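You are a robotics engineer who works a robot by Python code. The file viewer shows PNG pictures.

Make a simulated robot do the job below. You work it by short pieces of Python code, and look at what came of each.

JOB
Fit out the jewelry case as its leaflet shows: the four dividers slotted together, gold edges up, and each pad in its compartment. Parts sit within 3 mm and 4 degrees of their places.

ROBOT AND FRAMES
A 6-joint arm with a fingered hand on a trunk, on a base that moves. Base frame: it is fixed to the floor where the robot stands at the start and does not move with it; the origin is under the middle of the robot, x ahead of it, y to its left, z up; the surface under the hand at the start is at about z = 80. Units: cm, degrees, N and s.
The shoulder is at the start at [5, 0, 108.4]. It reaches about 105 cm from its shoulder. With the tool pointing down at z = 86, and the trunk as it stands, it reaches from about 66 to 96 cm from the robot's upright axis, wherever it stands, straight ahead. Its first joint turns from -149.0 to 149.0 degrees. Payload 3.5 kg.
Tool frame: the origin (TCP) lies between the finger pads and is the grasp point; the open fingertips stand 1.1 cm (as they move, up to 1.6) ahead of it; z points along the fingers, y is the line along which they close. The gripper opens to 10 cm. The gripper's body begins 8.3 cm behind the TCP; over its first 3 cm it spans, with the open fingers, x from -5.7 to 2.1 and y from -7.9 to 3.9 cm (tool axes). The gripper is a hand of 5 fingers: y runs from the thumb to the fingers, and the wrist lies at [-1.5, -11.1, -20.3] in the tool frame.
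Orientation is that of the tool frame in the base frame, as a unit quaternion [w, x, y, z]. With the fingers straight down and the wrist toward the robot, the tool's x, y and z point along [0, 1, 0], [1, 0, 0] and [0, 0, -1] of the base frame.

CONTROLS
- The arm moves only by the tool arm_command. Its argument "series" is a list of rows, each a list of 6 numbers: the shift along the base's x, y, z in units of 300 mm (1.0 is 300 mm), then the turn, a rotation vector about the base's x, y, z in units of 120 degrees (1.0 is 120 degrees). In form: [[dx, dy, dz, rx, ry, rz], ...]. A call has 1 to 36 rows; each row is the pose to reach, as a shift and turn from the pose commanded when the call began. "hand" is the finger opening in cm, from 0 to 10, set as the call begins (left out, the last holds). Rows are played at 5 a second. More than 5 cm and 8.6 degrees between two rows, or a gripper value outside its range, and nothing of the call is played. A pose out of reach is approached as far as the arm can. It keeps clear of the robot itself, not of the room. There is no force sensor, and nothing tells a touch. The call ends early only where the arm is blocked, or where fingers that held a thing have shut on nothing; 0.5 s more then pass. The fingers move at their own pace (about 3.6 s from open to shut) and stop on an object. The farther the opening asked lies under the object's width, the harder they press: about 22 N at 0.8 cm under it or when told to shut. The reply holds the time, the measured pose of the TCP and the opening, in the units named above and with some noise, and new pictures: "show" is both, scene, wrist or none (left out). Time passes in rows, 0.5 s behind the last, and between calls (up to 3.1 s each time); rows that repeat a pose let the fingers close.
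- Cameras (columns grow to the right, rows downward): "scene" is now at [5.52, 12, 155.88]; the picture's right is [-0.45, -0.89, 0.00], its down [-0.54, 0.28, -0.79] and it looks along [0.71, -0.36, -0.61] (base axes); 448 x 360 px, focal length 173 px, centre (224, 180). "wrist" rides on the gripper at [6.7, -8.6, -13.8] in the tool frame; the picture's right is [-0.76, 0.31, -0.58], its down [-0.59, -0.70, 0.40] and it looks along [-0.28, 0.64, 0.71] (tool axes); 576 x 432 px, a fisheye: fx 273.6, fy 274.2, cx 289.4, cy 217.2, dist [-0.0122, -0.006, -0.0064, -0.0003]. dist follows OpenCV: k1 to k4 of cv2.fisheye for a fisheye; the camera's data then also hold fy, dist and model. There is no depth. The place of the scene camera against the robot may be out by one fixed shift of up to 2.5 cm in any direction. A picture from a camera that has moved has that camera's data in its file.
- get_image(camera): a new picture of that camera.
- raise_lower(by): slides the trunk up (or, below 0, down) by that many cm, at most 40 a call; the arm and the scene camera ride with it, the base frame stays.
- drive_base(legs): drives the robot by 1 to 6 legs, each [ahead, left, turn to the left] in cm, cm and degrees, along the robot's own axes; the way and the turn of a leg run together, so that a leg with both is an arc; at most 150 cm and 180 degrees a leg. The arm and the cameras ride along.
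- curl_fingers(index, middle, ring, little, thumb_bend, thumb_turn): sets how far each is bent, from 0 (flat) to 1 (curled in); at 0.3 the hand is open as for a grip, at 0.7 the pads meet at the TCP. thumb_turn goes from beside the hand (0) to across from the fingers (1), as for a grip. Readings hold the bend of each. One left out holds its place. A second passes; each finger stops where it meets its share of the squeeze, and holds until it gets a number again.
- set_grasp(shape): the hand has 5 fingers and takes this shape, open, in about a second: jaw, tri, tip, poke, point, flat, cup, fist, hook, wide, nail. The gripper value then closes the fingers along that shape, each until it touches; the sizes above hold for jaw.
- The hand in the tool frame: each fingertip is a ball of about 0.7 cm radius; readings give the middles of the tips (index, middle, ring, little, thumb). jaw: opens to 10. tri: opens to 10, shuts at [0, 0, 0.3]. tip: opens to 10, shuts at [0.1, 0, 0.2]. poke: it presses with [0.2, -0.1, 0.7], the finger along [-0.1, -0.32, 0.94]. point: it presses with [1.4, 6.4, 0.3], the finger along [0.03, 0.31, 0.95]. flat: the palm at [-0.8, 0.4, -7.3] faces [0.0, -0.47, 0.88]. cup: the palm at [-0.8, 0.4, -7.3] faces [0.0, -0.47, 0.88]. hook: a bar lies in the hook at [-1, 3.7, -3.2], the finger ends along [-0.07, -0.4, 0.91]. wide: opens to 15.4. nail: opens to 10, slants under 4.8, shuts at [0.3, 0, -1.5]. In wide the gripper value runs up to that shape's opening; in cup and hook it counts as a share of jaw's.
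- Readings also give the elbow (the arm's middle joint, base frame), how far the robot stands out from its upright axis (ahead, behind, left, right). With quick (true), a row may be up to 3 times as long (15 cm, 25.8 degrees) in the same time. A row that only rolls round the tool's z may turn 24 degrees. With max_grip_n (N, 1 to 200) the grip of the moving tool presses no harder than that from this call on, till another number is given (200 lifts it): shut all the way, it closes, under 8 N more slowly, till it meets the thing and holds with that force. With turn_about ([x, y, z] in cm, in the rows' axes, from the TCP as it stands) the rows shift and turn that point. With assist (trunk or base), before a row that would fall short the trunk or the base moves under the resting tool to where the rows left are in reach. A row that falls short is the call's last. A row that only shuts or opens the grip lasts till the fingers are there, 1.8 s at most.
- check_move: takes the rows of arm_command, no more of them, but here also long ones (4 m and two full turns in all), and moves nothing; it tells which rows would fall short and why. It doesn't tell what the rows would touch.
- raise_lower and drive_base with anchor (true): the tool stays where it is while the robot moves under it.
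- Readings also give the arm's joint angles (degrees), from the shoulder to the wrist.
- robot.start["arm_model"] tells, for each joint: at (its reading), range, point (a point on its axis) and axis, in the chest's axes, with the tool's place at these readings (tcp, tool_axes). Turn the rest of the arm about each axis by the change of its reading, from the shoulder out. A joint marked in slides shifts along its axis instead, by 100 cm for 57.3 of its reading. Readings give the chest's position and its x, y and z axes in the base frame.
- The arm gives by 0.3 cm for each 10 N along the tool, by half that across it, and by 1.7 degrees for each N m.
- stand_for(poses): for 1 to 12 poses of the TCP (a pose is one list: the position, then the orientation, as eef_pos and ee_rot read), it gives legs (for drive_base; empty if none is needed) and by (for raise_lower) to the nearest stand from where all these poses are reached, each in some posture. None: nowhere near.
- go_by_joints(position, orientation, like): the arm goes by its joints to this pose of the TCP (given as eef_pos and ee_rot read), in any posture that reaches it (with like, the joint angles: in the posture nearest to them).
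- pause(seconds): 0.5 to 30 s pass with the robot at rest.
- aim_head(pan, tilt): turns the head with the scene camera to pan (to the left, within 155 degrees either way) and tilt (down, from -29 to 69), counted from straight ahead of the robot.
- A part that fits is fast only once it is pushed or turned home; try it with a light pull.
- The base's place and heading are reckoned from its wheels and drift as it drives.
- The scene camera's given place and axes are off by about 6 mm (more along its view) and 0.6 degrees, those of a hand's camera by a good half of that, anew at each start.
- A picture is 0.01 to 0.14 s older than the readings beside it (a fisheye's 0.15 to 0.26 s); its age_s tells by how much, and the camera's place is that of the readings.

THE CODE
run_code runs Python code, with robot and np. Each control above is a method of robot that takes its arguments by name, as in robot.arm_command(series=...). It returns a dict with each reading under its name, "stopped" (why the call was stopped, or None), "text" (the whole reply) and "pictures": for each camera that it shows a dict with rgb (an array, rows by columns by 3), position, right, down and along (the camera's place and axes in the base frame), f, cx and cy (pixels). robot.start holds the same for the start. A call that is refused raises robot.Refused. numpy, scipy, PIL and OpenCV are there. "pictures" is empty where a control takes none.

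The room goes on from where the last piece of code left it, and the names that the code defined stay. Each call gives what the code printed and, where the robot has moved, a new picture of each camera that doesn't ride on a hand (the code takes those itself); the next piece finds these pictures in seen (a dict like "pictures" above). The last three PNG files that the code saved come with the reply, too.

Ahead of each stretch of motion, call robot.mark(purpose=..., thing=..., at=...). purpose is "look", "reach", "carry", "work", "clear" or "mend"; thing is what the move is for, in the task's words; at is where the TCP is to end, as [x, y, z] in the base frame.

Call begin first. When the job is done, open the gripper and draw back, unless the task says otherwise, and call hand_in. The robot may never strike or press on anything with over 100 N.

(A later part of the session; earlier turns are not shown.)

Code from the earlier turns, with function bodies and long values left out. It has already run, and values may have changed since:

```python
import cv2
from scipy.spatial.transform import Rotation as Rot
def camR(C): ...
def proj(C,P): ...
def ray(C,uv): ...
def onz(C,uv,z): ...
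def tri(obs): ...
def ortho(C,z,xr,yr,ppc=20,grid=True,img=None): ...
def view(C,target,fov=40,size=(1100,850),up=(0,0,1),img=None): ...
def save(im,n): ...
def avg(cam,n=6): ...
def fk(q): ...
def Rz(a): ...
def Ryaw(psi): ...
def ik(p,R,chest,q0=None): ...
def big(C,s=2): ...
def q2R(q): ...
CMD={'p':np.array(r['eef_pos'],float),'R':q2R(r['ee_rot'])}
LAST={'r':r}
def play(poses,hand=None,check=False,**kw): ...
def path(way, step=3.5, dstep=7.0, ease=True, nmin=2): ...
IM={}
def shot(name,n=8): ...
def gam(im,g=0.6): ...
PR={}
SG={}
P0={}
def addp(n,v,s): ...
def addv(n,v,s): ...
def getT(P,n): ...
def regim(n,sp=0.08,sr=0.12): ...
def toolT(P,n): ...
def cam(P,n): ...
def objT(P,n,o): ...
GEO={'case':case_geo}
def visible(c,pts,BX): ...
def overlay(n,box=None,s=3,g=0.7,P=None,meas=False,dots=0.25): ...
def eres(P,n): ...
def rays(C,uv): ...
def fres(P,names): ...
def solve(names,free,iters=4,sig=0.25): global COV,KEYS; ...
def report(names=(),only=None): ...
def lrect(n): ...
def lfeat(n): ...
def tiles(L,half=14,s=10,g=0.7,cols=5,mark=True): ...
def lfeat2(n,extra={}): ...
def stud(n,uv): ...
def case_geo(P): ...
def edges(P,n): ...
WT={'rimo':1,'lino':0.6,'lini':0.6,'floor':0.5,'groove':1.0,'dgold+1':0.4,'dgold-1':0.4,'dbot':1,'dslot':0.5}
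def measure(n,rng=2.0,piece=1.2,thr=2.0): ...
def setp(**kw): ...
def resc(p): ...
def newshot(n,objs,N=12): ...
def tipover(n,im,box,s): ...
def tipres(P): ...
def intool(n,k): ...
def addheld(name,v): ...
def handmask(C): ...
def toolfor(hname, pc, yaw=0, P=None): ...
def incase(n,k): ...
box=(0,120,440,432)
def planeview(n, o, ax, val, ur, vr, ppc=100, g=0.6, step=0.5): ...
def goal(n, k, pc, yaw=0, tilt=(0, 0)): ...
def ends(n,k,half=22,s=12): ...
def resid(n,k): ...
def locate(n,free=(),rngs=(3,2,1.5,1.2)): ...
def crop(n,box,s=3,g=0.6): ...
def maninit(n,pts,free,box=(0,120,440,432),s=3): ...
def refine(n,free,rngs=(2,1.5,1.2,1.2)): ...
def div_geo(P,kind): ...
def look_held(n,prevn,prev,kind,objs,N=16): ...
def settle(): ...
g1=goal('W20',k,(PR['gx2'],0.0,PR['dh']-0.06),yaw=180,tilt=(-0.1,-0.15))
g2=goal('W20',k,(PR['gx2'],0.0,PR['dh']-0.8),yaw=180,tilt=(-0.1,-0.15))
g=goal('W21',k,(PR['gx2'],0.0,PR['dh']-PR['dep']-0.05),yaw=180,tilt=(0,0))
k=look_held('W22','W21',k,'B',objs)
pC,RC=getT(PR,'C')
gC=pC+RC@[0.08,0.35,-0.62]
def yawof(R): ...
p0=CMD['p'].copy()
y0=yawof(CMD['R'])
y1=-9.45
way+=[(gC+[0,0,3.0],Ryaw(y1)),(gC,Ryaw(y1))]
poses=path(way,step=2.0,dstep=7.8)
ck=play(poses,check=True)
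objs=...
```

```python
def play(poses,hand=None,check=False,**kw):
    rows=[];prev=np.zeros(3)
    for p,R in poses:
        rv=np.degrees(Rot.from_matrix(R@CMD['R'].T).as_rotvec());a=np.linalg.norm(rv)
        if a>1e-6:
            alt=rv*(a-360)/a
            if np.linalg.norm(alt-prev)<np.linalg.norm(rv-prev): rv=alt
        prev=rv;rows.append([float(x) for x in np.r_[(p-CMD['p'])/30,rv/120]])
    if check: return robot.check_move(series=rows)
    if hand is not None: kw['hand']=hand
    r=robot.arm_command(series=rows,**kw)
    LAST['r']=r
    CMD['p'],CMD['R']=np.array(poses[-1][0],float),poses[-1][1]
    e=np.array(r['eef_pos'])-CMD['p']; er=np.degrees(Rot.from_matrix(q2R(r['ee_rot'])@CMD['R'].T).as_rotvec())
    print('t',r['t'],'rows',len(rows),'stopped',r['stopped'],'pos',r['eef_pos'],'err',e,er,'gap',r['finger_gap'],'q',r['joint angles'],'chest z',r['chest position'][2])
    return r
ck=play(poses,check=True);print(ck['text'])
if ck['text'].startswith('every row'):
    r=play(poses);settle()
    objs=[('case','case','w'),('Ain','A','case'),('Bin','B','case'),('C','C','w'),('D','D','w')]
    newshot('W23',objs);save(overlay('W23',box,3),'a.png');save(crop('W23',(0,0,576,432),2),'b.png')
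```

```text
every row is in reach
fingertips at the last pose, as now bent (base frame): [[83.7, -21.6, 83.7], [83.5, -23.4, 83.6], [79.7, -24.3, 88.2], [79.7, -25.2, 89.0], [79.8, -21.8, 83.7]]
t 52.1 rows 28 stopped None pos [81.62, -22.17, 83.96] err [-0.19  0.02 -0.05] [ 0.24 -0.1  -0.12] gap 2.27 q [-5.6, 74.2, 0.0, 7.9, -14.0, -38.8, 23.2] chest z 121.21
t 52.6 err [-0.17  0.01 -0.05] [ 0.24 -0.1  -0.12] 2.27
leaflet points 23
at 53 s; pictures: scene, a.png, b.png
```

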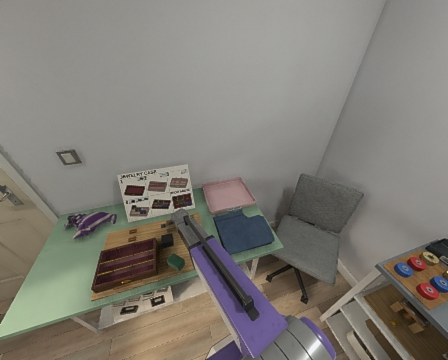

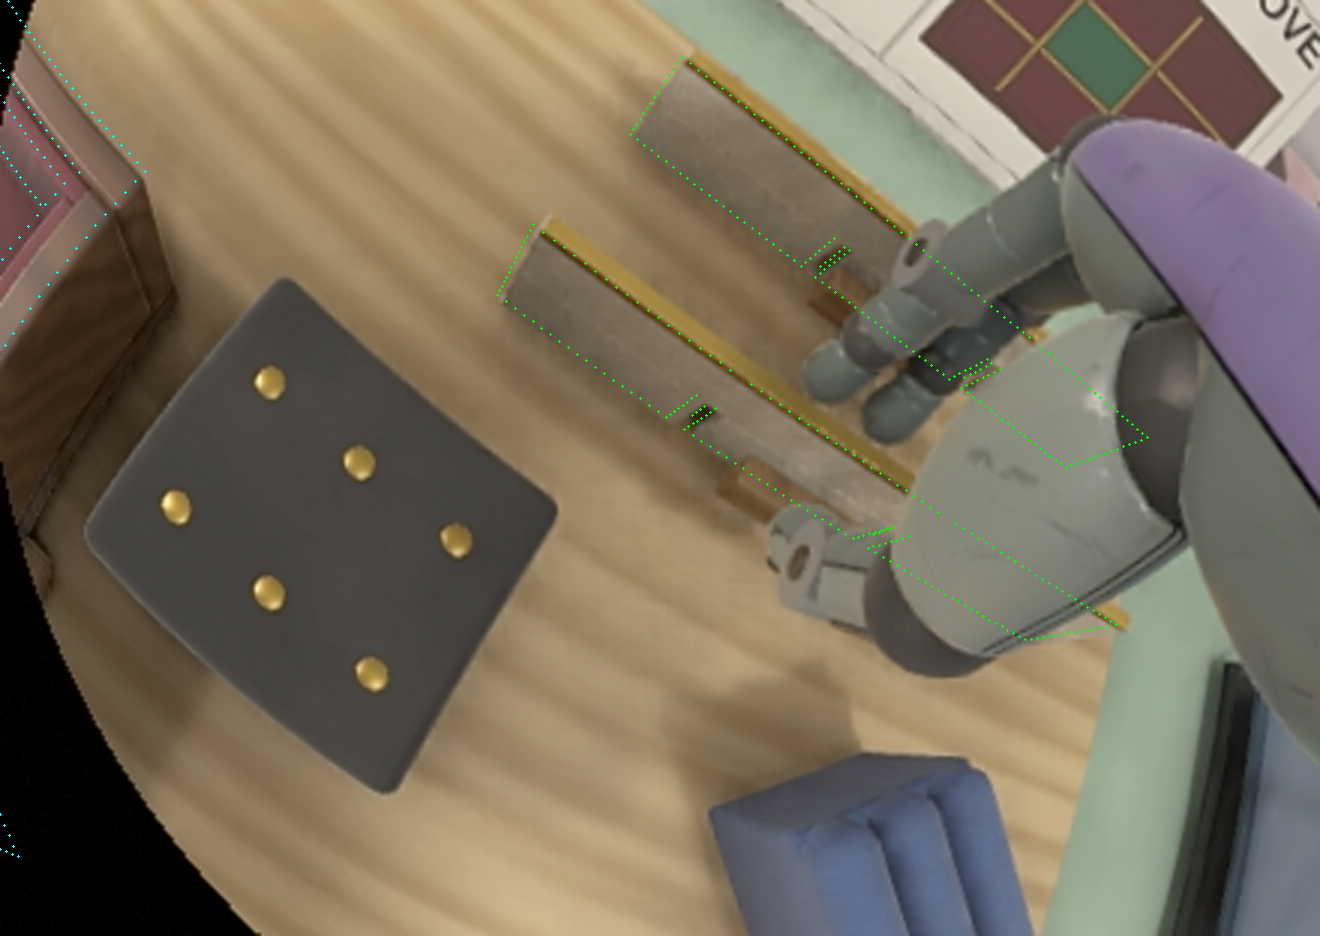

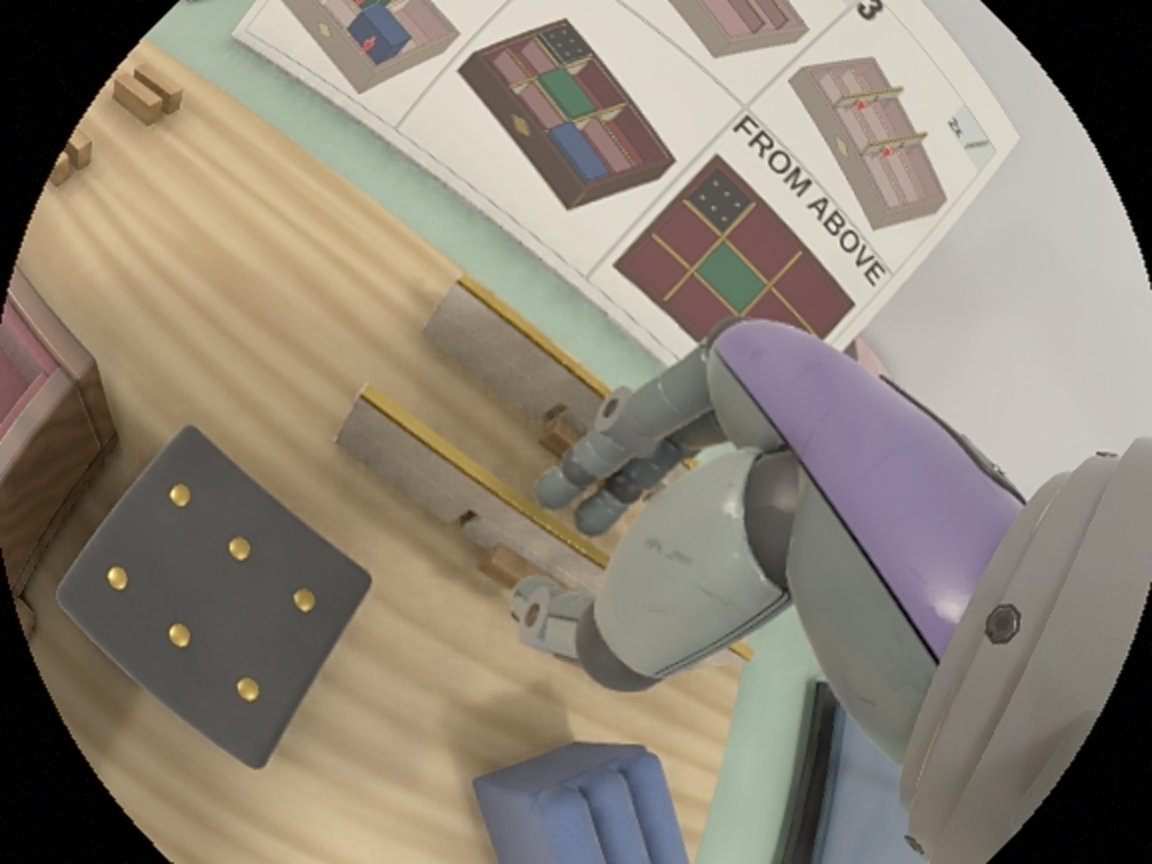

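```python
setp(LS=PR['LL']-(PR['oy']-PR['ox']));SG['LS']=0.01
for kk in 'CD': SG[kk+'.z']=0.05;SG[kk+'.b']=0.3;SG[kk+'.c']=0.15
def c2p(uv,box=(0,120,440,432),s=3): return (np.array(uv)+.5)/s-.5+box[:2]
lfeat2('W23',{0:c2p((142,178)),**{2+i:c2p(u) for i,u in enumerate([(269,382),(358,463),(455,539),(176,507),(269,592),(371,674)])}})
NS=['W0','W1','W2','W3','W4','W23']
for n in NS[:-1]: measure(n,1.2)
solve(NS,['W23','W0','W1','W2']);report()
for rng in (4,3,2,1.5,1.2):
    measure('W23',rng)
    for n in ['W0','W1','W2']: measure(n,min(rng,1.5))
    solve(NS,['W23','C','D'])
report(['W23']);print(intool('W23','C'));resid('W23','C')
save(overlay('W23',box,3),'a.png')
save(np.vstack([planeview('W23',o,0,-0.2,(9,-9),(0.7,-4.3),70) for o in 'CD']),'b.png')
```

```text
W0 [-0.15  0.4   0.09 -0.11 -0.02 -0.24] +- [0.02 0.02 0.03 0.05 0.05 0.02]
W1 [-0.06 -0.16  0.04  0.08 -0.11  0.09] +- [0.04 0.04 0.04 0.05 0.07 0.05]
W2 [ 0.03  0.04 -0.08 -0.08 -0.09 -0.01] +- [0.05 0.04 0.04 0.05 0.06 0.04]
W23 [ 0.06  0.12  0.08 -0.01 -0.06 -0.05] +- [0.02 0.01 0.03 0.08 0.08 0.04]

{}
C [ 81.63 -22.59  84.63   0.    -0.01  -9.31] +- [0.03 0.02 0.04 0.1  0.27 0.12]
D [ 87.57 -23.55  84.63  -0.     0.02  -9.28] +- [0.03 0.03 0.04 0.1  0.28 0.14]
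W23 [ 0.1   0.12  0.02 -0.07 -0.18 -0.09] +- [0.01 0.01 0.02 0.07 0.07 0.04]

{'W23': (31, 0.15)}
[-0.08 -0.54  0.64 -0.16  0.17  0.32]
(98, 'dgold-1') [0.03, 0.01]
(100, 'dgold-1') [0.04, 0.07, 0.09, 0.05]
(101, 'dbot') [0.12, -0.29]
(103, 'dend-1+1') [0.11, 0.22, 0.04]
(107, 'dslot') [-0.28]
at 53 s; pictures: a.png, b.png
```

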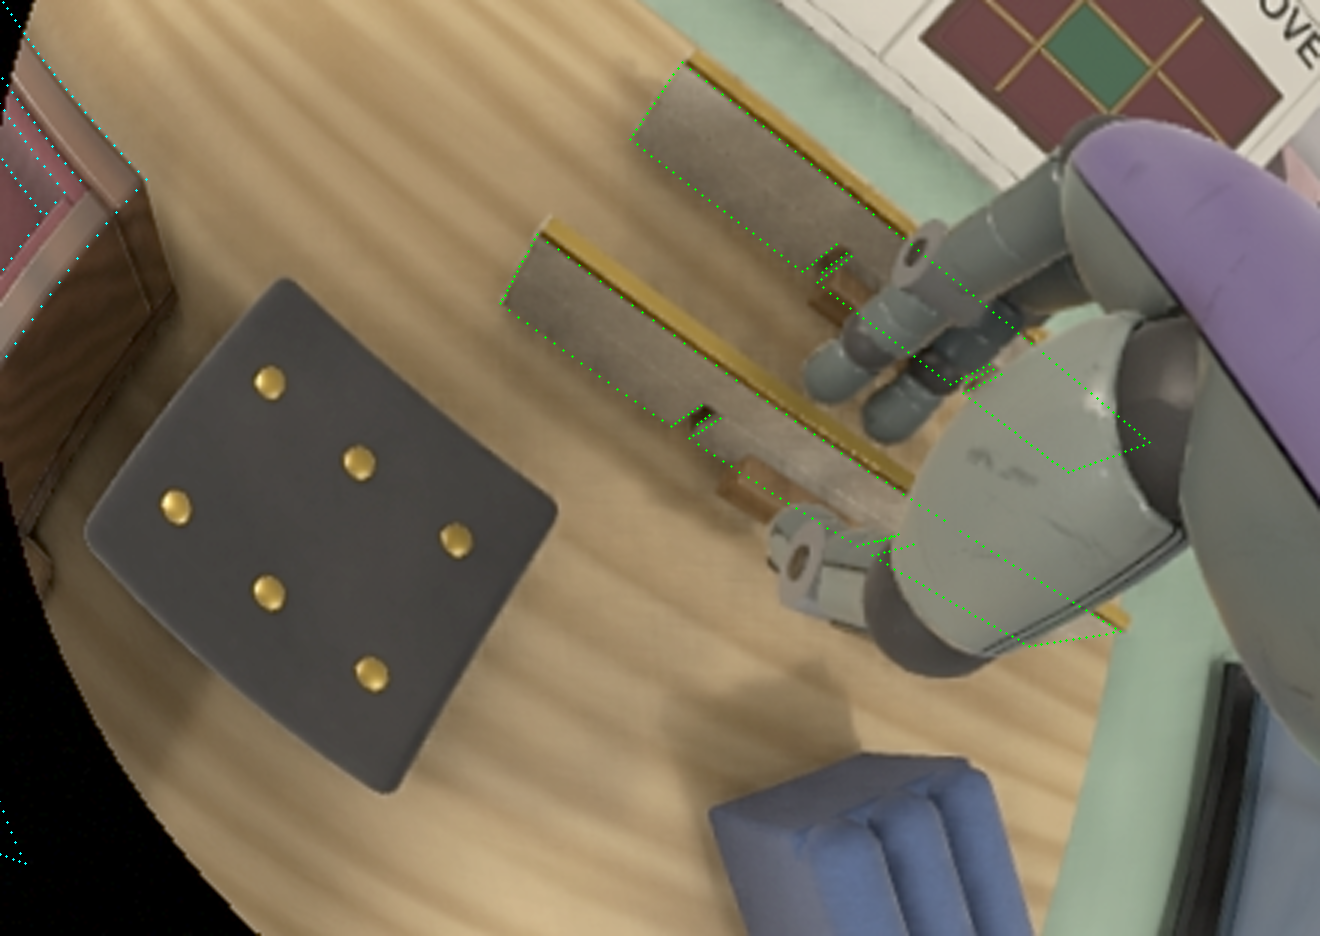

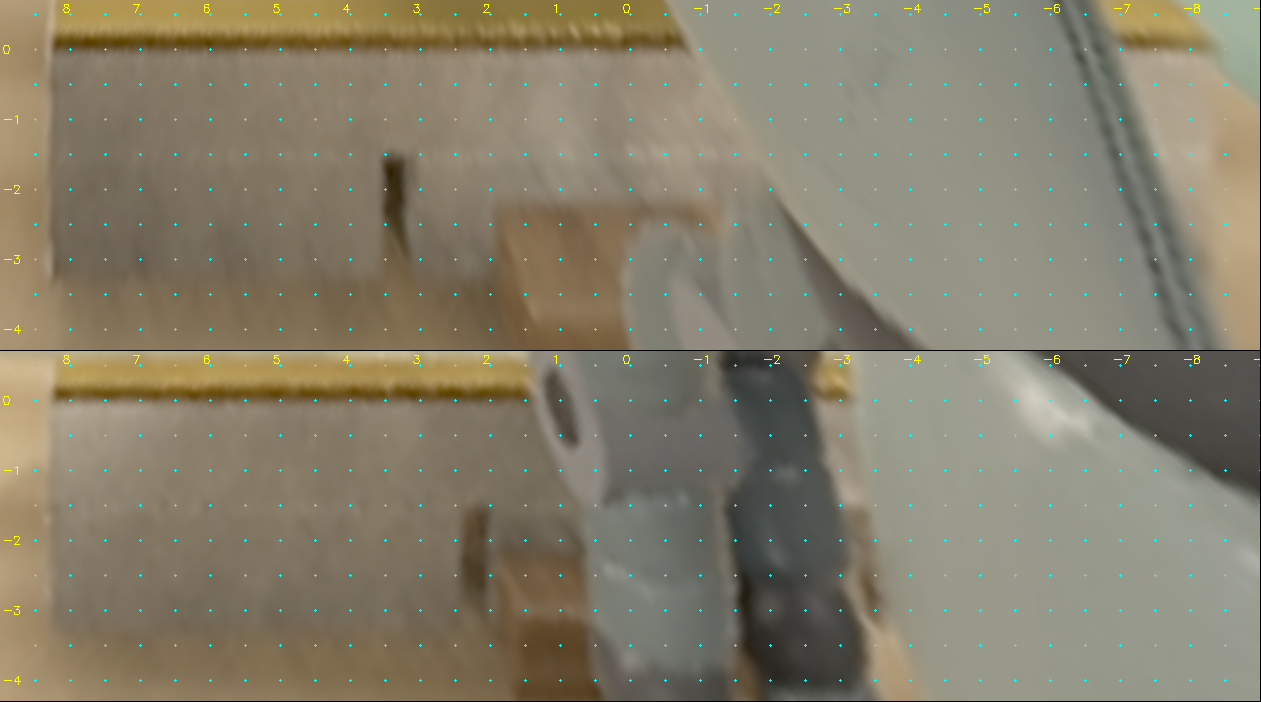

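```python
r=play([(CMD['p'],CMD['R'])],hand=0,max_grip_n=14);print(r['fingertips'])
v=intool('W23','C');v[0]=-0.12;addheld('hC23',v)
pT,RT=toolfor('hC23',(0,PR['gy1'],PR['dh']+0.55),yaw=90);print(pT)
p0=CMD['p'].copy();R_=CMD['R'];tot=90
way=[(p0+[0,0,2.0],R_),(p0+[-0.3,0.8,6.0],R_)]
for f,ff in [(0.2,0.22),(0.5,0.55),(0.85,0.88)]:
    p=p0+(pT-p0)*ff;p[2]=91.3 if f<0.8 else 90.6;way.append((p,Rz(tot*f)@R_))
way.append((pT,Rz(tot)@R_))
poses=path(way,step=2.5,dstep=7.5);print(len(poses))
ck=play(poses,check=True);print(ck['text'])
if ck['text'].startswith('every row'):
    robot.mark(purpose='carry',thing='near short divider',at=[float(pT[0]),float(pT[1]),84.9])
    r=play(poses);print(r['fingertips']);settle()
    objs=[('case','case','w'),('Ain','A','case'),('Bin','B','case')]
    addv('hC24',v,[.3,.3,.3,2,3,3]);newshot('W24',objs+[('hC24','C','tool')],16);regim('W24',0.25,0.3)
    save(overlay('W24',box,3),'a.png');save(crop('W24',box),'b.png')
```

```text
t 54.5 rows 1 stopped None pos [81.65, -22.19, 83.96] err [-0.16  0.   -0.05] [ 0.15 -0.17 -0.04] gap 0.0 q [-5.6, 74.2, 0.0, 7.9, -14.0, -38.8, 23.2] chest z 121.21
[[0.84, 0.72, 0.22], [-0.84, 0.56, 0.54], [-2.32, -1.82, -4.57], [-3.24, -1.8, -5.55], [0.08, -0.73, 0.35]]
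[72.65 12.42 89.2 ]
19
every row is in reach
fingertips at the last pose, as now bent (base frame): [[71.9, 13.3, 89.0], [73.5, 12.9, 88.7], [74.6, 10.3, 93.8], [75.5, 10.1, 94.7], [72.5, 11.8, 88.9]]
t 58.7 rows 19 stopped None pos [72.68, 12.39, 89.18] err [ 0.03 -0.03 -0.02] [-0.09  0.35  0.05] gap 0.0 q [-25.3, 80.2, 0.0, 11.7, 34.5, -62.0, -66.9] chest z 121.23
[[0.86, 0.75, 0.19], [-1.12, 0.5, 0.38], [-2.29, -1.86, -5.48], [-3.15, -1.69, -6.26], [0.13, -0.86, 0.26]]
t 59.2 err [ 0.03 -0.07  0.01] [ 0.15  0.45 -0.19] 0.0
leaflet points 0
at 59 s; pictures: scene, a.png, b.png
```

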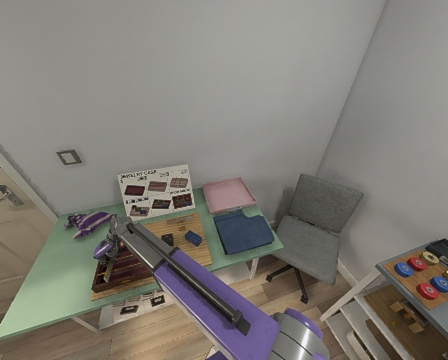

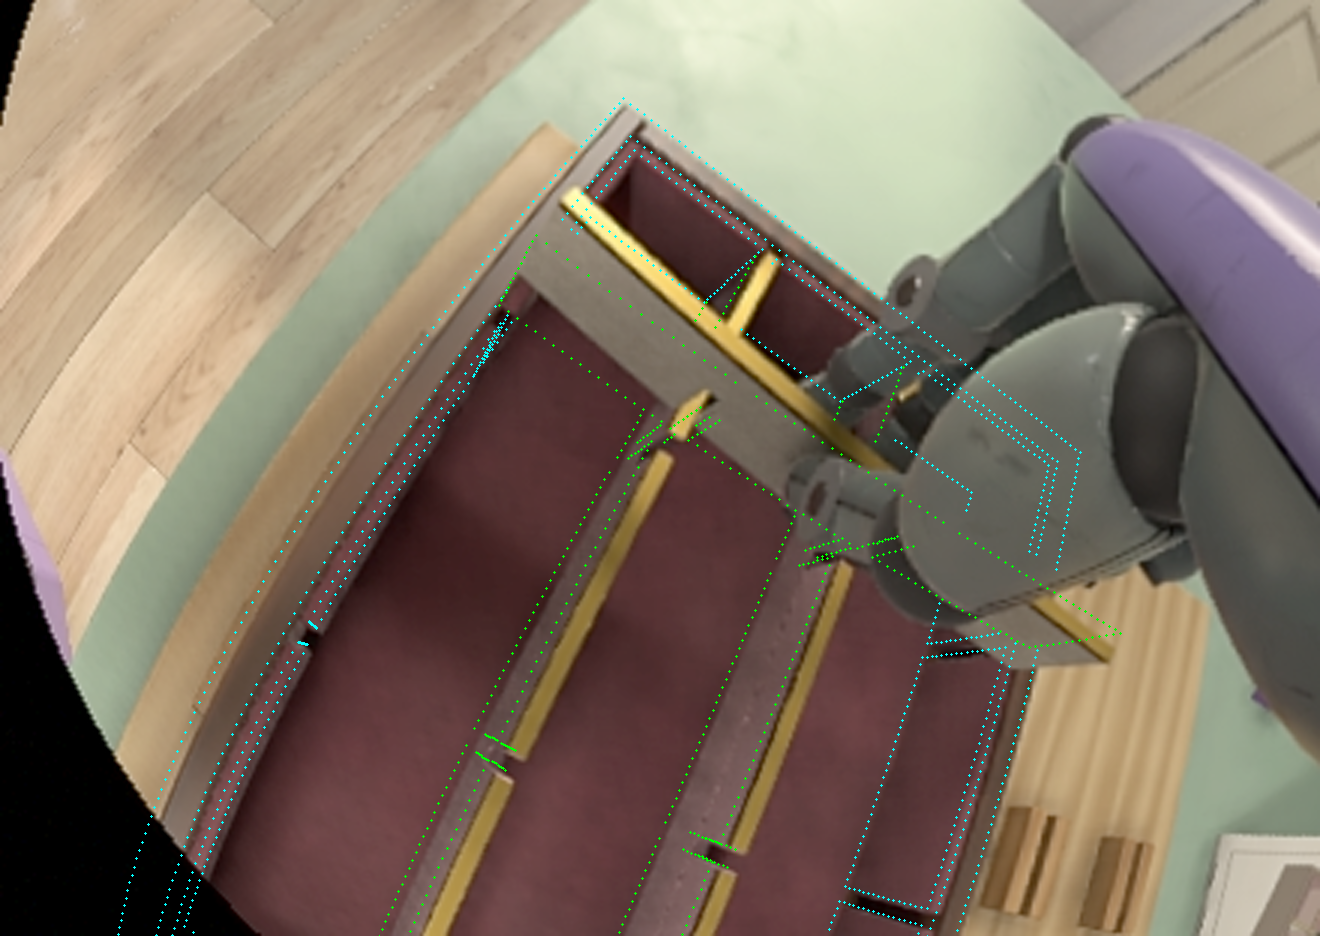

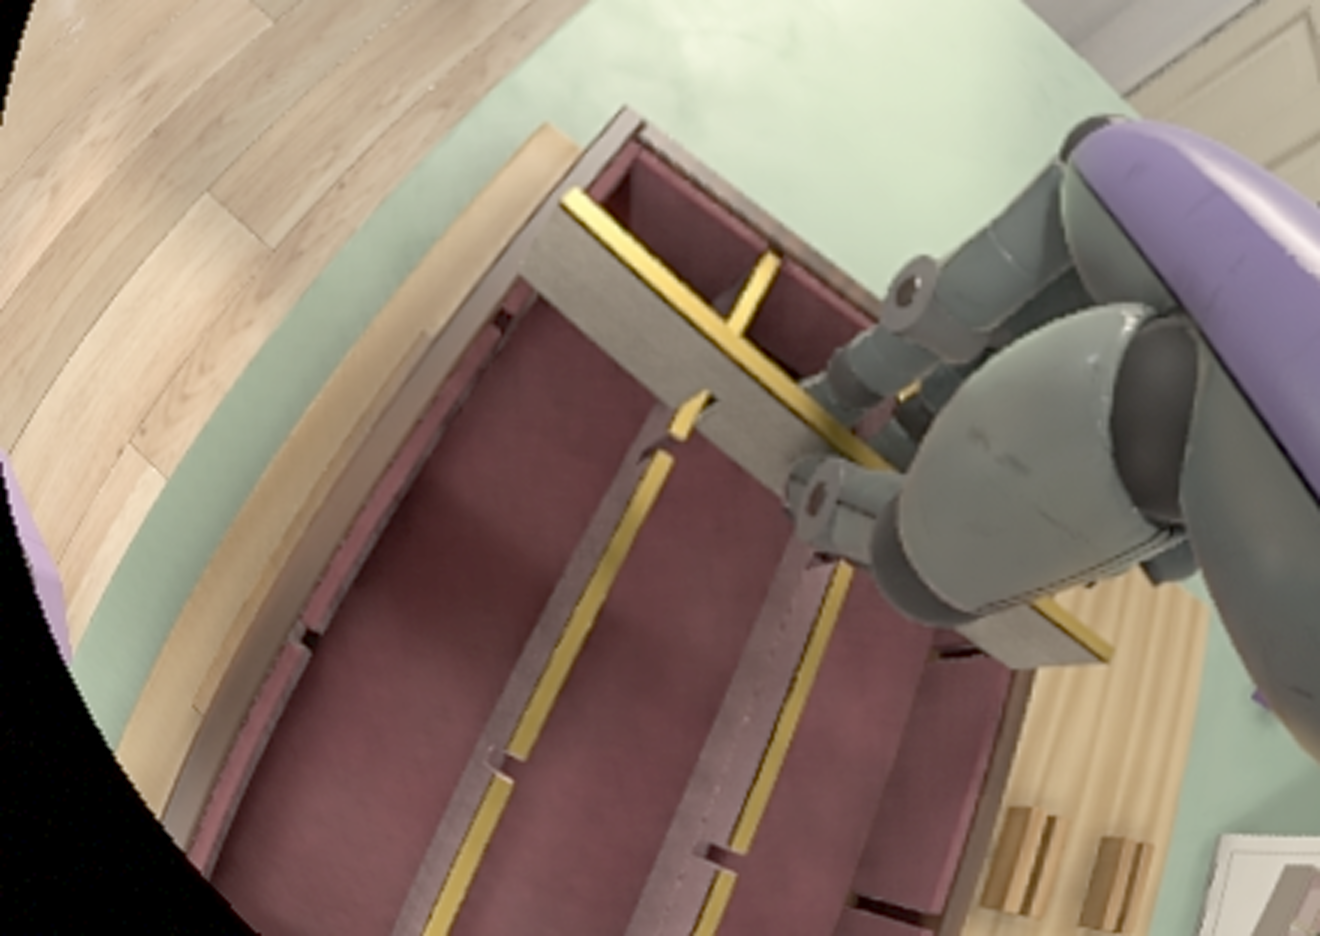

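```python
ox,oy,dep,LL,LS,dh,t=PR['ox'],PR['oy'],PR['dep'],PR['LL'],PR['LS'],PR['dh'],PR['dt']/2;ix,iy=ox-PR['wt'],oy-PR['wt'];jx,jy=ix-PR['lt'],iy-PR['lt']
maninit('W24',[('case',(-ox,oy,0),(626,105)),('case',(PR['gx2'],12.3,-0.25),(773,256)),('case',(PR['gx2'],PR['gy2'],-0.25),(512,768)),('case',(PR['gx1'],PR['gy2'],-0.25),(733,862)),('case',(-ix,PR['gy2'],-0.15),(295,634)),('case',(jx,PR['gy2'],-dep),(850,901)),
 ('hC24',(-t,LS,0),(558,205)),('hC24',(-t,LS,-dh),(521,274)),('hC24',(-t,-LS,0),(1107,663)),('hC24',(-t,-LS,-dh),(1012,669))],['W24','hC24'])
refine('W24',['hC24','Ain','Bin']);incase('W24','hC24');resid('W24','hC24')
save(overlay('W24',box,3),'b.png');save(planeview('W24','hC24',0,-t,(9,-9),(0.7,-4.3),70),'a.png')
```

```text
[-0.17  0.15 -0.01  0.07  0.11 -0.1  -0.14 -0.52  0.58  0.91 -1.44 -5.32] [-0.1   0.1   0.28 -0.07 -0.36 -0.38  0.8   0.96  0.02 -0.18 -0.88 -0.73  0.33  0.18 -0.56 -0.14 -0.42 -0.29  0.67  0.2 ]
Ain [ 2.22  0.03 -0.58 -0.01 -0.01  0.07] +- [0.04 0.03 0.07 0.1  0.25 0.12]
Bin [ -3.28  -0.02  -0.61   0.01   0.65 180.06] +- [0.02 0.03 0.08 0.1  0.21 0.07]
hC24 [-0.18 -0.47  0.58  1.17 -1.89 -5.3 ] +- [0.04 0.02 0.06 0.47 0.28 0.25]
W24 [-0.12  0.15 -0.01 -0.37  0.2  -0.12] +- [0.01 0.02 0.01 0.11 0.12 0.03]

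{'W24': (185, 0.12)}
tool vs cmd [-0.04  0.16 -0.05] [-0.22  0.39 -0.25]
hC24 in case [-0.14  5.92  3.73] [ 1.55 -1.67 84.31] bottom ends [-8.47  6.84  0.66] [8.04 5.21 0.21]
(96, 'dgold-1') [-0.08, -0.03]
(97, 'dbot') [0.03]
(99, 'dbot') [-0.0, -0.07]
(100, 'dgold-1') [0.0, -0.03, -0.0, 0.03]
(101, 'dbot') [-0.01, 0.0, 0.02, 0.01]
(102, 'dend-1-1') [0.02, -0.15, 0.1]
(103, 'dend-1+1') [0.01, -0.53, 0.36]
(106, 'dslot') [0.02]
(107, 'dslot') [-0.43]
at 59 s; pictures: b.png, a.png
```

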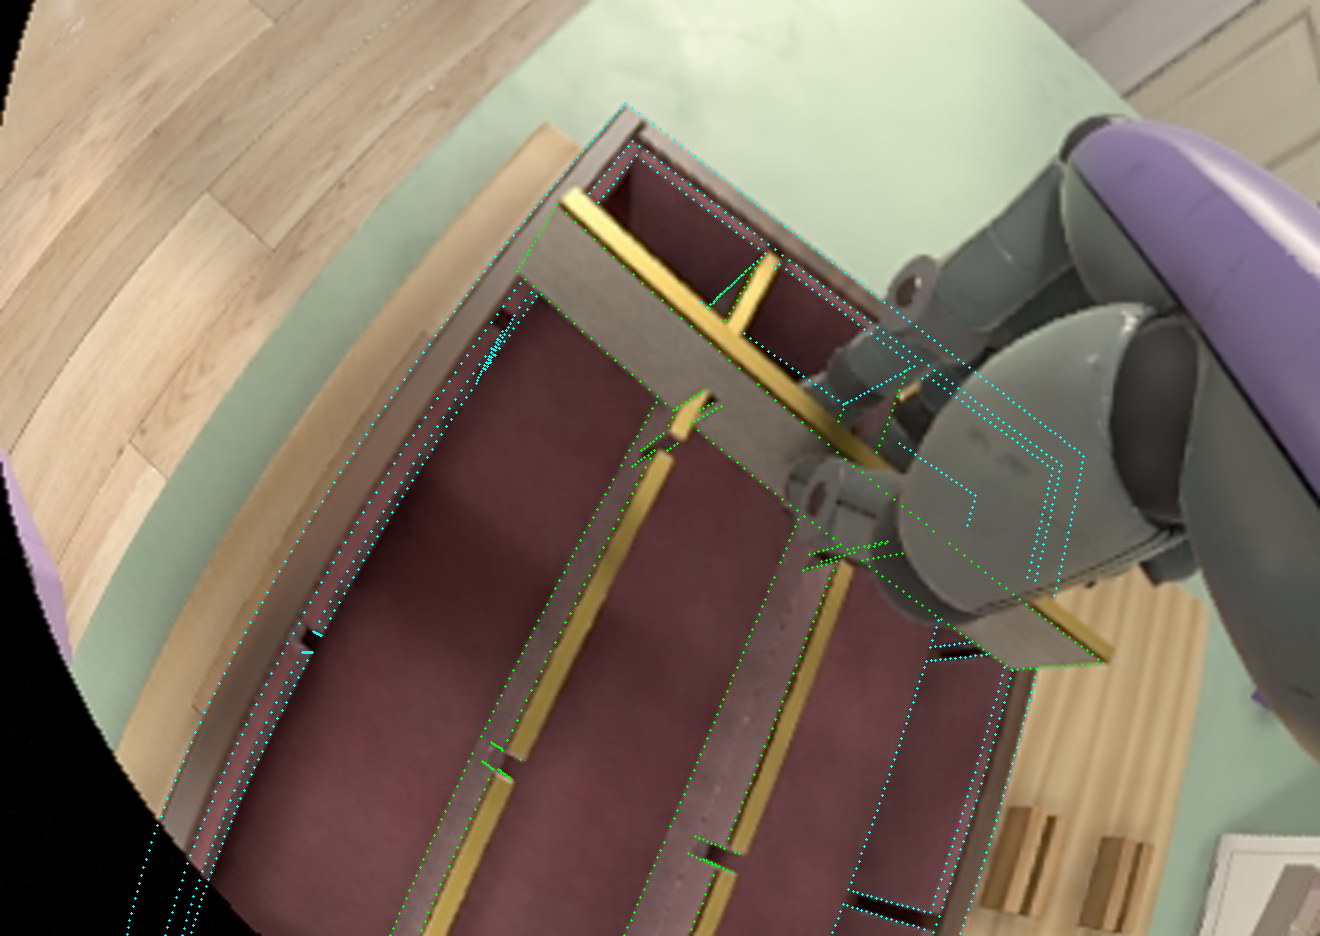

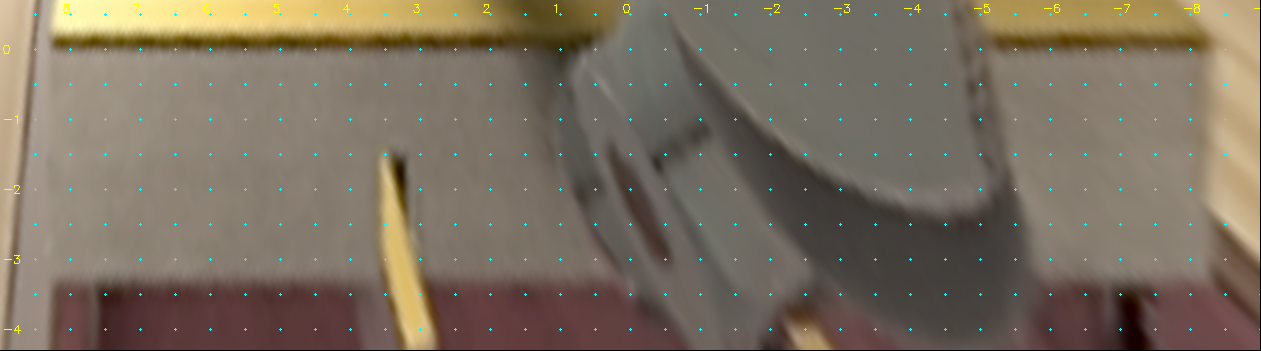

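```python
_dg2=div_geo
def div_geo(P,kind):
    E,B=_dg2(P,kind);L=P['LL'] if kind in 'AB' else P['LS'];t=P['dt']/2
    return E+[('gend',(-t,e*L,0.255),(t,e*L,0.255),(0,-e,0),(0.5,0.4,-0.75)) for e in (-1,1)],B
for kk in 'ABCD': GEO[kk]=(lambda P,k=kk:div_geo(P,k))
WT['gend']=0.8
refine('W24',['hC24']);incase('W24','hC24');resid('W24','hC24')
g=goal('W24','hC24',(0,PR['gy1'],PR['dh']+0.2),yaw=90,tilt=(0.5,-0.3));print(g[0]-CMD['p'])
r=play(path([g],nmin=4));settle()
k=look_held('W25','W24','hC24','C',objs);resid('W25',k)
save(overlay('W25',box,3),'a.png');save(ends('W25',k),'b.png');save(crop('W25',(130,160,400,370),5),'c.png')
```

```text
hC24 [-0.18 -0.47  0.58  1.21 -1.91 -5.28] +- [0.04 0.02 0.06 0.46 0.28 0.24]
W24 [-0.12  0.15 -0.01 -0.37  0.2  -0.12] +- [0.01 0.01 0.01 0.09 0.09 0.03]

{'W24': (187, 0.12)}
tool vs cmd [-0.04  0.16 -0.05] [-0.23  0.39 -0.25]
hC24 in case [-0.13  5.92  3.73] [ 1.59 -1.68 84.34] bottom ends [-8.47  6.84  0.66] [8.04 5.22 0.2 ]
(100, 'dgold-1') [-0.06, -0.02]
(101, 'dbot') [0.03]
(103, 'dbot') [-0.01, -0.08]
(104, 'dgold-1') [0.01, -0.03, 0.01, 0.03]
(105, 'dbot') [-0.01, 0.01, 0.01, 0.01]
(106, 'dend-1-1') [0.02, -0.14, 0.1]
(107, 'dend-1+1') [-0.05, -0.57, 0.34]
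(110, 'dslot') [0.08]
(111, 'dslot') [-0.37]
(125, 'gend') [-0.33]
[ 0.1  -0.17 -0.24]
t 60.4 rows 4 stopped None pos [72.62, 12.31, 88.92] err [-0.13  0.07 -0.04] [0.04 0.43 0.36] gap 0.0 q [-25.4, 80.4, 0.0, 12.3, 33.9, -65.2, -71.8] chest z 121.23
t 60.9 err [-0.13  0.07 -0.04] [0.04 0.43 0.24] 0.0
leaflet points 0
hC25 [-0.19 -0.55  0.66  1.88 -0.97 -4.51] +- [0.04 0.02 0.06 0.47 0.29 0.25]
W25 [-0.04  0.13 -0.02 -0.5   0.07 -0.16] +- [0.01 0.01 0.01 0.09 0.08 0.02]

{'W25': (197, 0.11)}
tool vs cmd [-0.11  0.26 -0.04] [-0.48  0.46  0.07] tips [ 0.86  0.75  0.19 -0.69  0.65  0.39  0.03 -0.67  0.34]
hC25 in case [-0.    5.93  3.59] [ 1.25  0.88 91.09] bottom ends [-8.37  5.72  0.47] [8.22 6.03 0.11]
(100, 'dgold-1') [0.1, 0.12]
(101, 'dbot') [0.05]
(103, 'dbot') [-0.02, -0.04]
(104, 'dgold-1') [-0.04, -0.06, -0.03, -0.06]
(105, 'dbot') [-0.0, -0.0, -0.05, 0.01]
(106, 'dend-1-1') [-0.01, -0.06, 0.19]
(107, 'dend-1+1') [0.14, -0.09, -0.85]
(110, 'dslot') [-0.66]
(111, 'dslot') [0.06]
(125, 'gend') [-0.27]
at 61 s; pictures: scene, a.png, b.png, c.png
```

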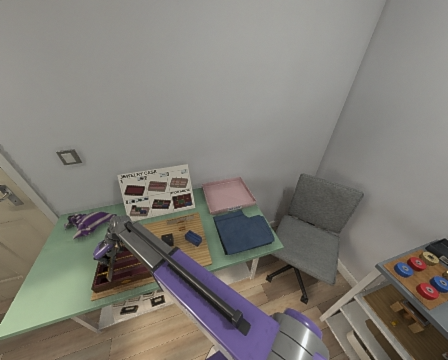

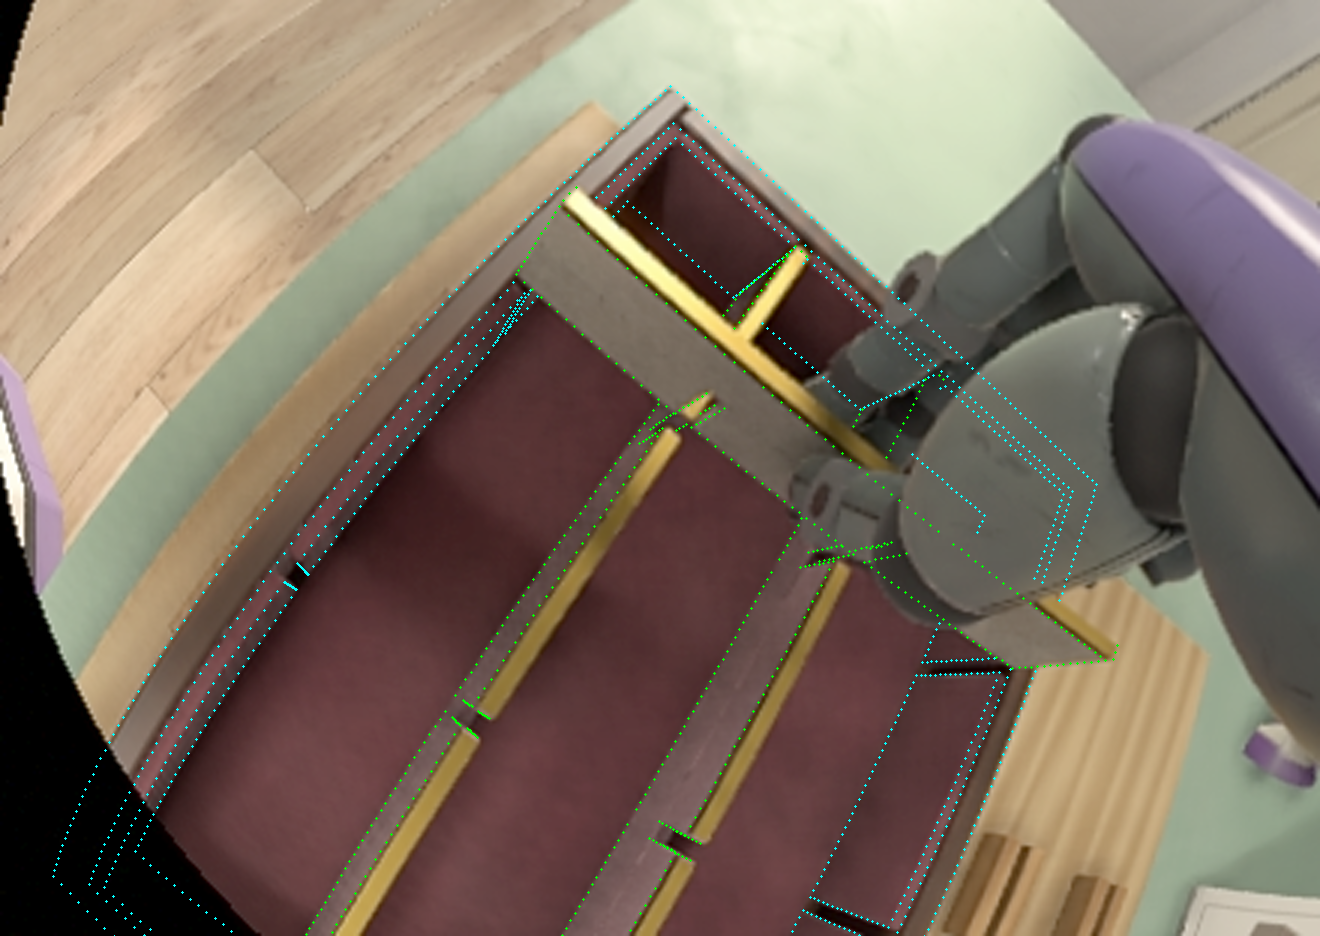

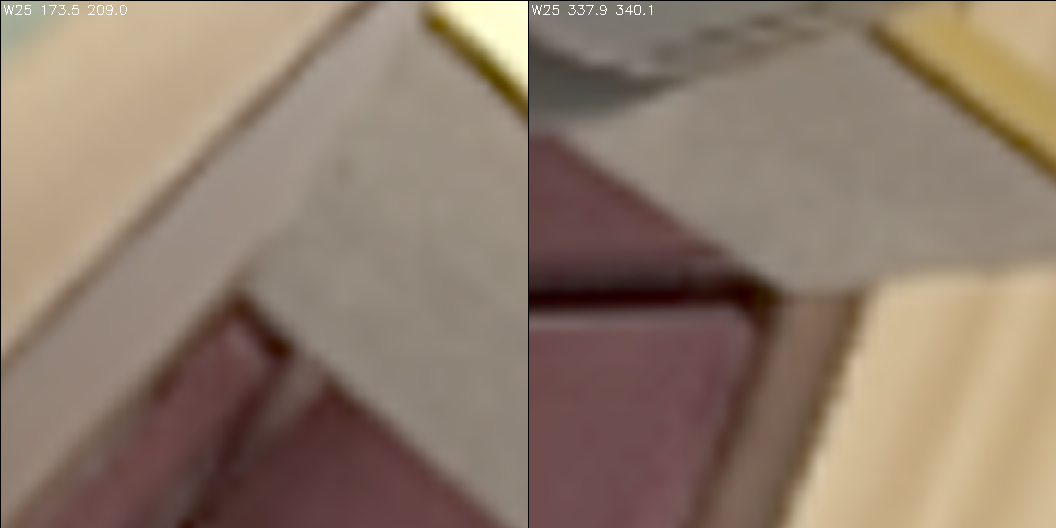

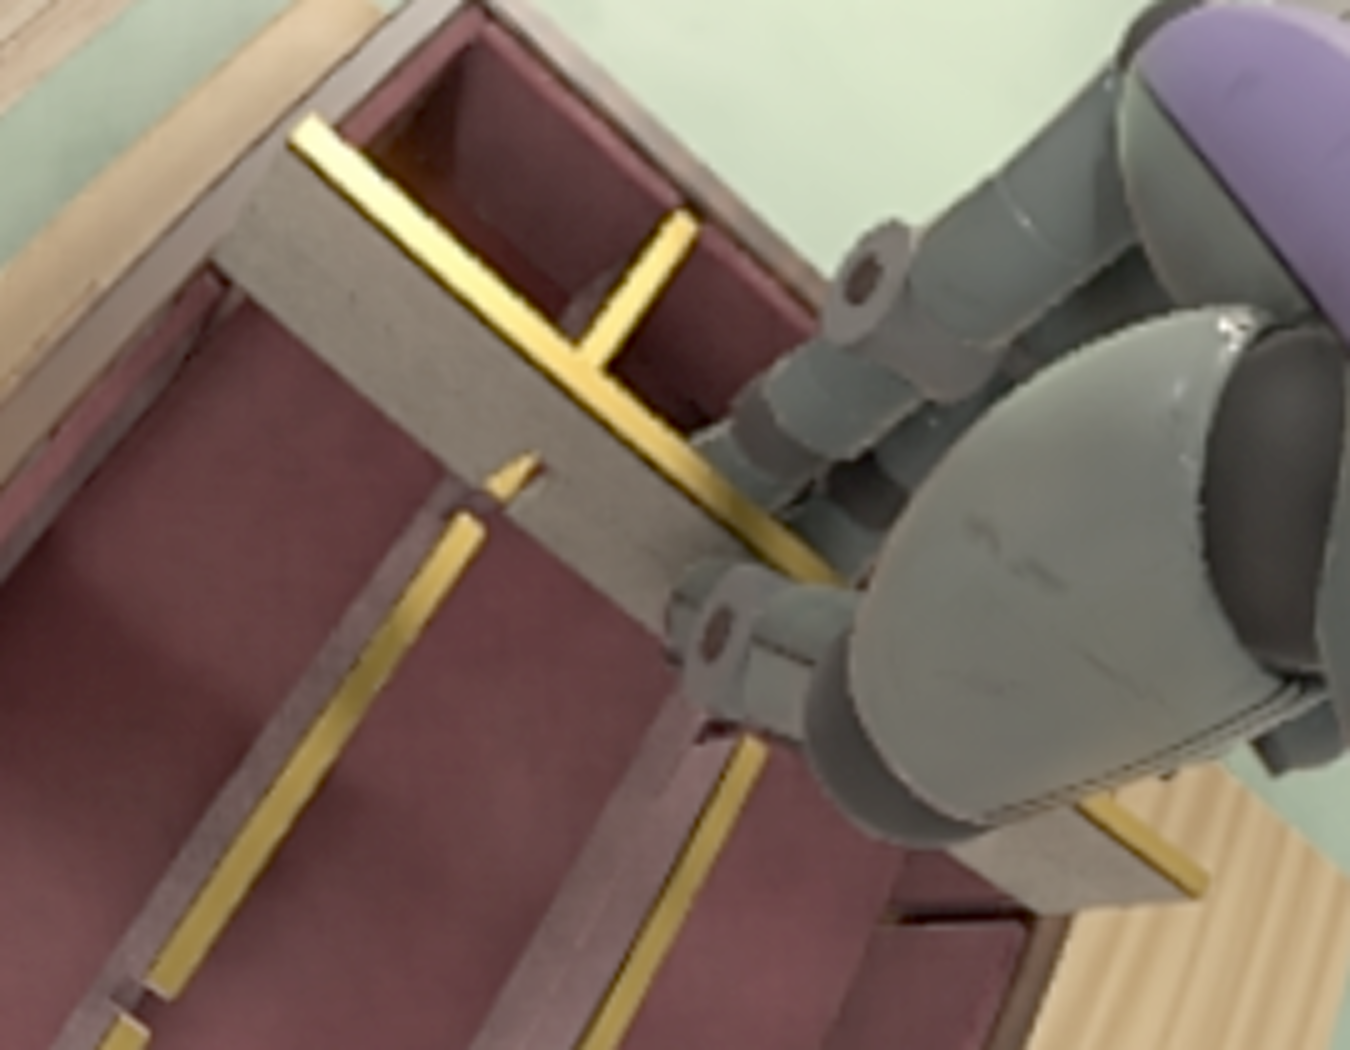

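```python
print(IM['W24']['tips'][[0,1,4]].ravel())
setp(LS=8.28);SG['LS']=0.03
def prior(k,v,s):
    for c,a,b in zip('xyzabc',v,s): P0[k+'.'+c]=a;SG[k+'.'+c]=b
for kk in ('hC24','hC25'): prior(kk,[-0.12,-0.54,0.64,0.0,-1,-5],[.08,.05,.06,.6,1.5,3])
NS=['W0','W1','W2','W3','W4','W23','W24','W25']
for rng in (1.5,1.2,1.0):
    for n in NS: measure(n,rng,piece=1.2 if n not in('W24','W25','W23') else 0.8)
    solve(NS,['W23','W24','W25','C','D','hC24','hC25','Ain','Bin','LS'],iters=3)
report(NS);incase('W25','hC25');resid('W25','hC25');resid('W23','C');print(intool('W23','C'))
save(np.vstack([planeview(n,o,0,-t,(9,-9),(0.9,-3.9),70) for n,o in [('W23','C'),('W24','hC24'),('W25','hC25')]]),'a.png')
d=np.dstack([IM['W24']['rgb'].mean(2),IM['W25']['rgb'].mean(2),IM['W25']['rgb'].mean(2)]).astype(np.uint8)
save(cv2.resize(gam(d,0.7)[160:370,130:400],None,fx=5,fy=5,interpolation=cv2.INTER_CUBIC),'c.png')
```

```text
[ 0.86  0.75  0.19 -1.12  0.5   0.38  0.13 -0.86  0.26]
C [ 81.63 -22.59  84.63   0.01   0.01  -9.32] +- [0.02 0.02 0.04 0.1  0.26 0.11]
D [ 87.57 -23.56  84.63  -0.01  -0.    -9.28] +- [0.03 0.03 0.04 0.1  0.28 0.13]
Ain [ 2.23  0.03 -0.59 -0.02  0.04  0.12] +- [0.03 0.02 0.06 0.1  0.17 0.08]
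Bin [ -3.29  -0.01  -0.56   0.01   0.64 180.07] +- [0.01 0.04 0.06 0.1  0.13 0.04]
W23 [ 0.11  0.11 -0.01 -0.1  -0.23 -0.09] +- [0.01 0.01 0.02 0.07 0.06 0.04]
hC24 [-0.18 -0.47  0.58  1.07 -1.89 -5.32] +- [0.03 0.02 0.04 0.3  0.22 0.16]
W24 [-0.11  0.15 -0.01 -0.41  0.24 -0.12] +- [0.01 0.01 0.01 0.09 0.09 0.03]
hC25 [-0.14 -0.53  0.59  1.14 -0.76 -4.87] +- [0.03 0.02 0.04 0.31 0.22 0.17]
W25 [-0.04  0.13 -0.02 -0.49  0.08 -0.15] +- [0.01 0.01 0.01 0.09 0.09 0.03]
LS=8.294(0.014)
{'W0': (327, 0.17), 'W1': (62, 0.18), 'W2': (112, 0.28), 'W3': (378, 0.14), 'W4': (177, 0.12), 'W23': (55, 0.13), 'W24': (277, 0.13), 'W25': (292, 0.12)}
hC25 in case [-0.03  5.97  3.53] [ 0.51  1.08 90.74] bottom ends [-8.35  5.81  0.3 ] [8.24 6.02 0.15]
(100, 'dgold-1') [-0.1, -0.09, -0.12]
(101, 'dbot') [0.09]
(102, 'dgold-1') [-0.01]
(103, 'dbot') [0.02, -0.02, -0.02]
(104, 'dgold-1') [-0.0, -0.01, 0.01, 0.02, 0.06, 0.07]
(105, 'dbot') [0.03, -0.01, 0.02, -0.04, -0.03, 0.07]
(106, 'dend-1-1') [0.01, 0.03, -0.29, -0.08]
(107, 'dend-1+1') [0.08, -0.48, 0.01]
(110, 'dslot') [0.94, -0.31]
(111, 'dslot') [-0.08, -0.19]
(122, 'dslot') [-0.4]
(125, 'gend') [-0.28]
(102, 'dgold-1') [0.07, 0.01, 0.02]
(104, 'dgold-1') [0.05, 0.04, 0.04, 0.06, 0.05, 0.02]
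(105, 'dbot') [0.0, -0.15, -0.32]
(106, 'dend-1-1') [0.06]
(107, 'dend-1+1') [0.01, 0.3, 0.19, -0.03]
(110, 'dslot') [-0.86]
(111, 'dslot') [0.02, -0.24]
(122, 'dslot') [-0.26]
(124, 'gend') [-0.31]
(125, 'gend') [-0.03]
[-0.09 -0.54  0.67 -0.13  0.24  0.31]
at 61 s; pictures: a.png, c.png
```

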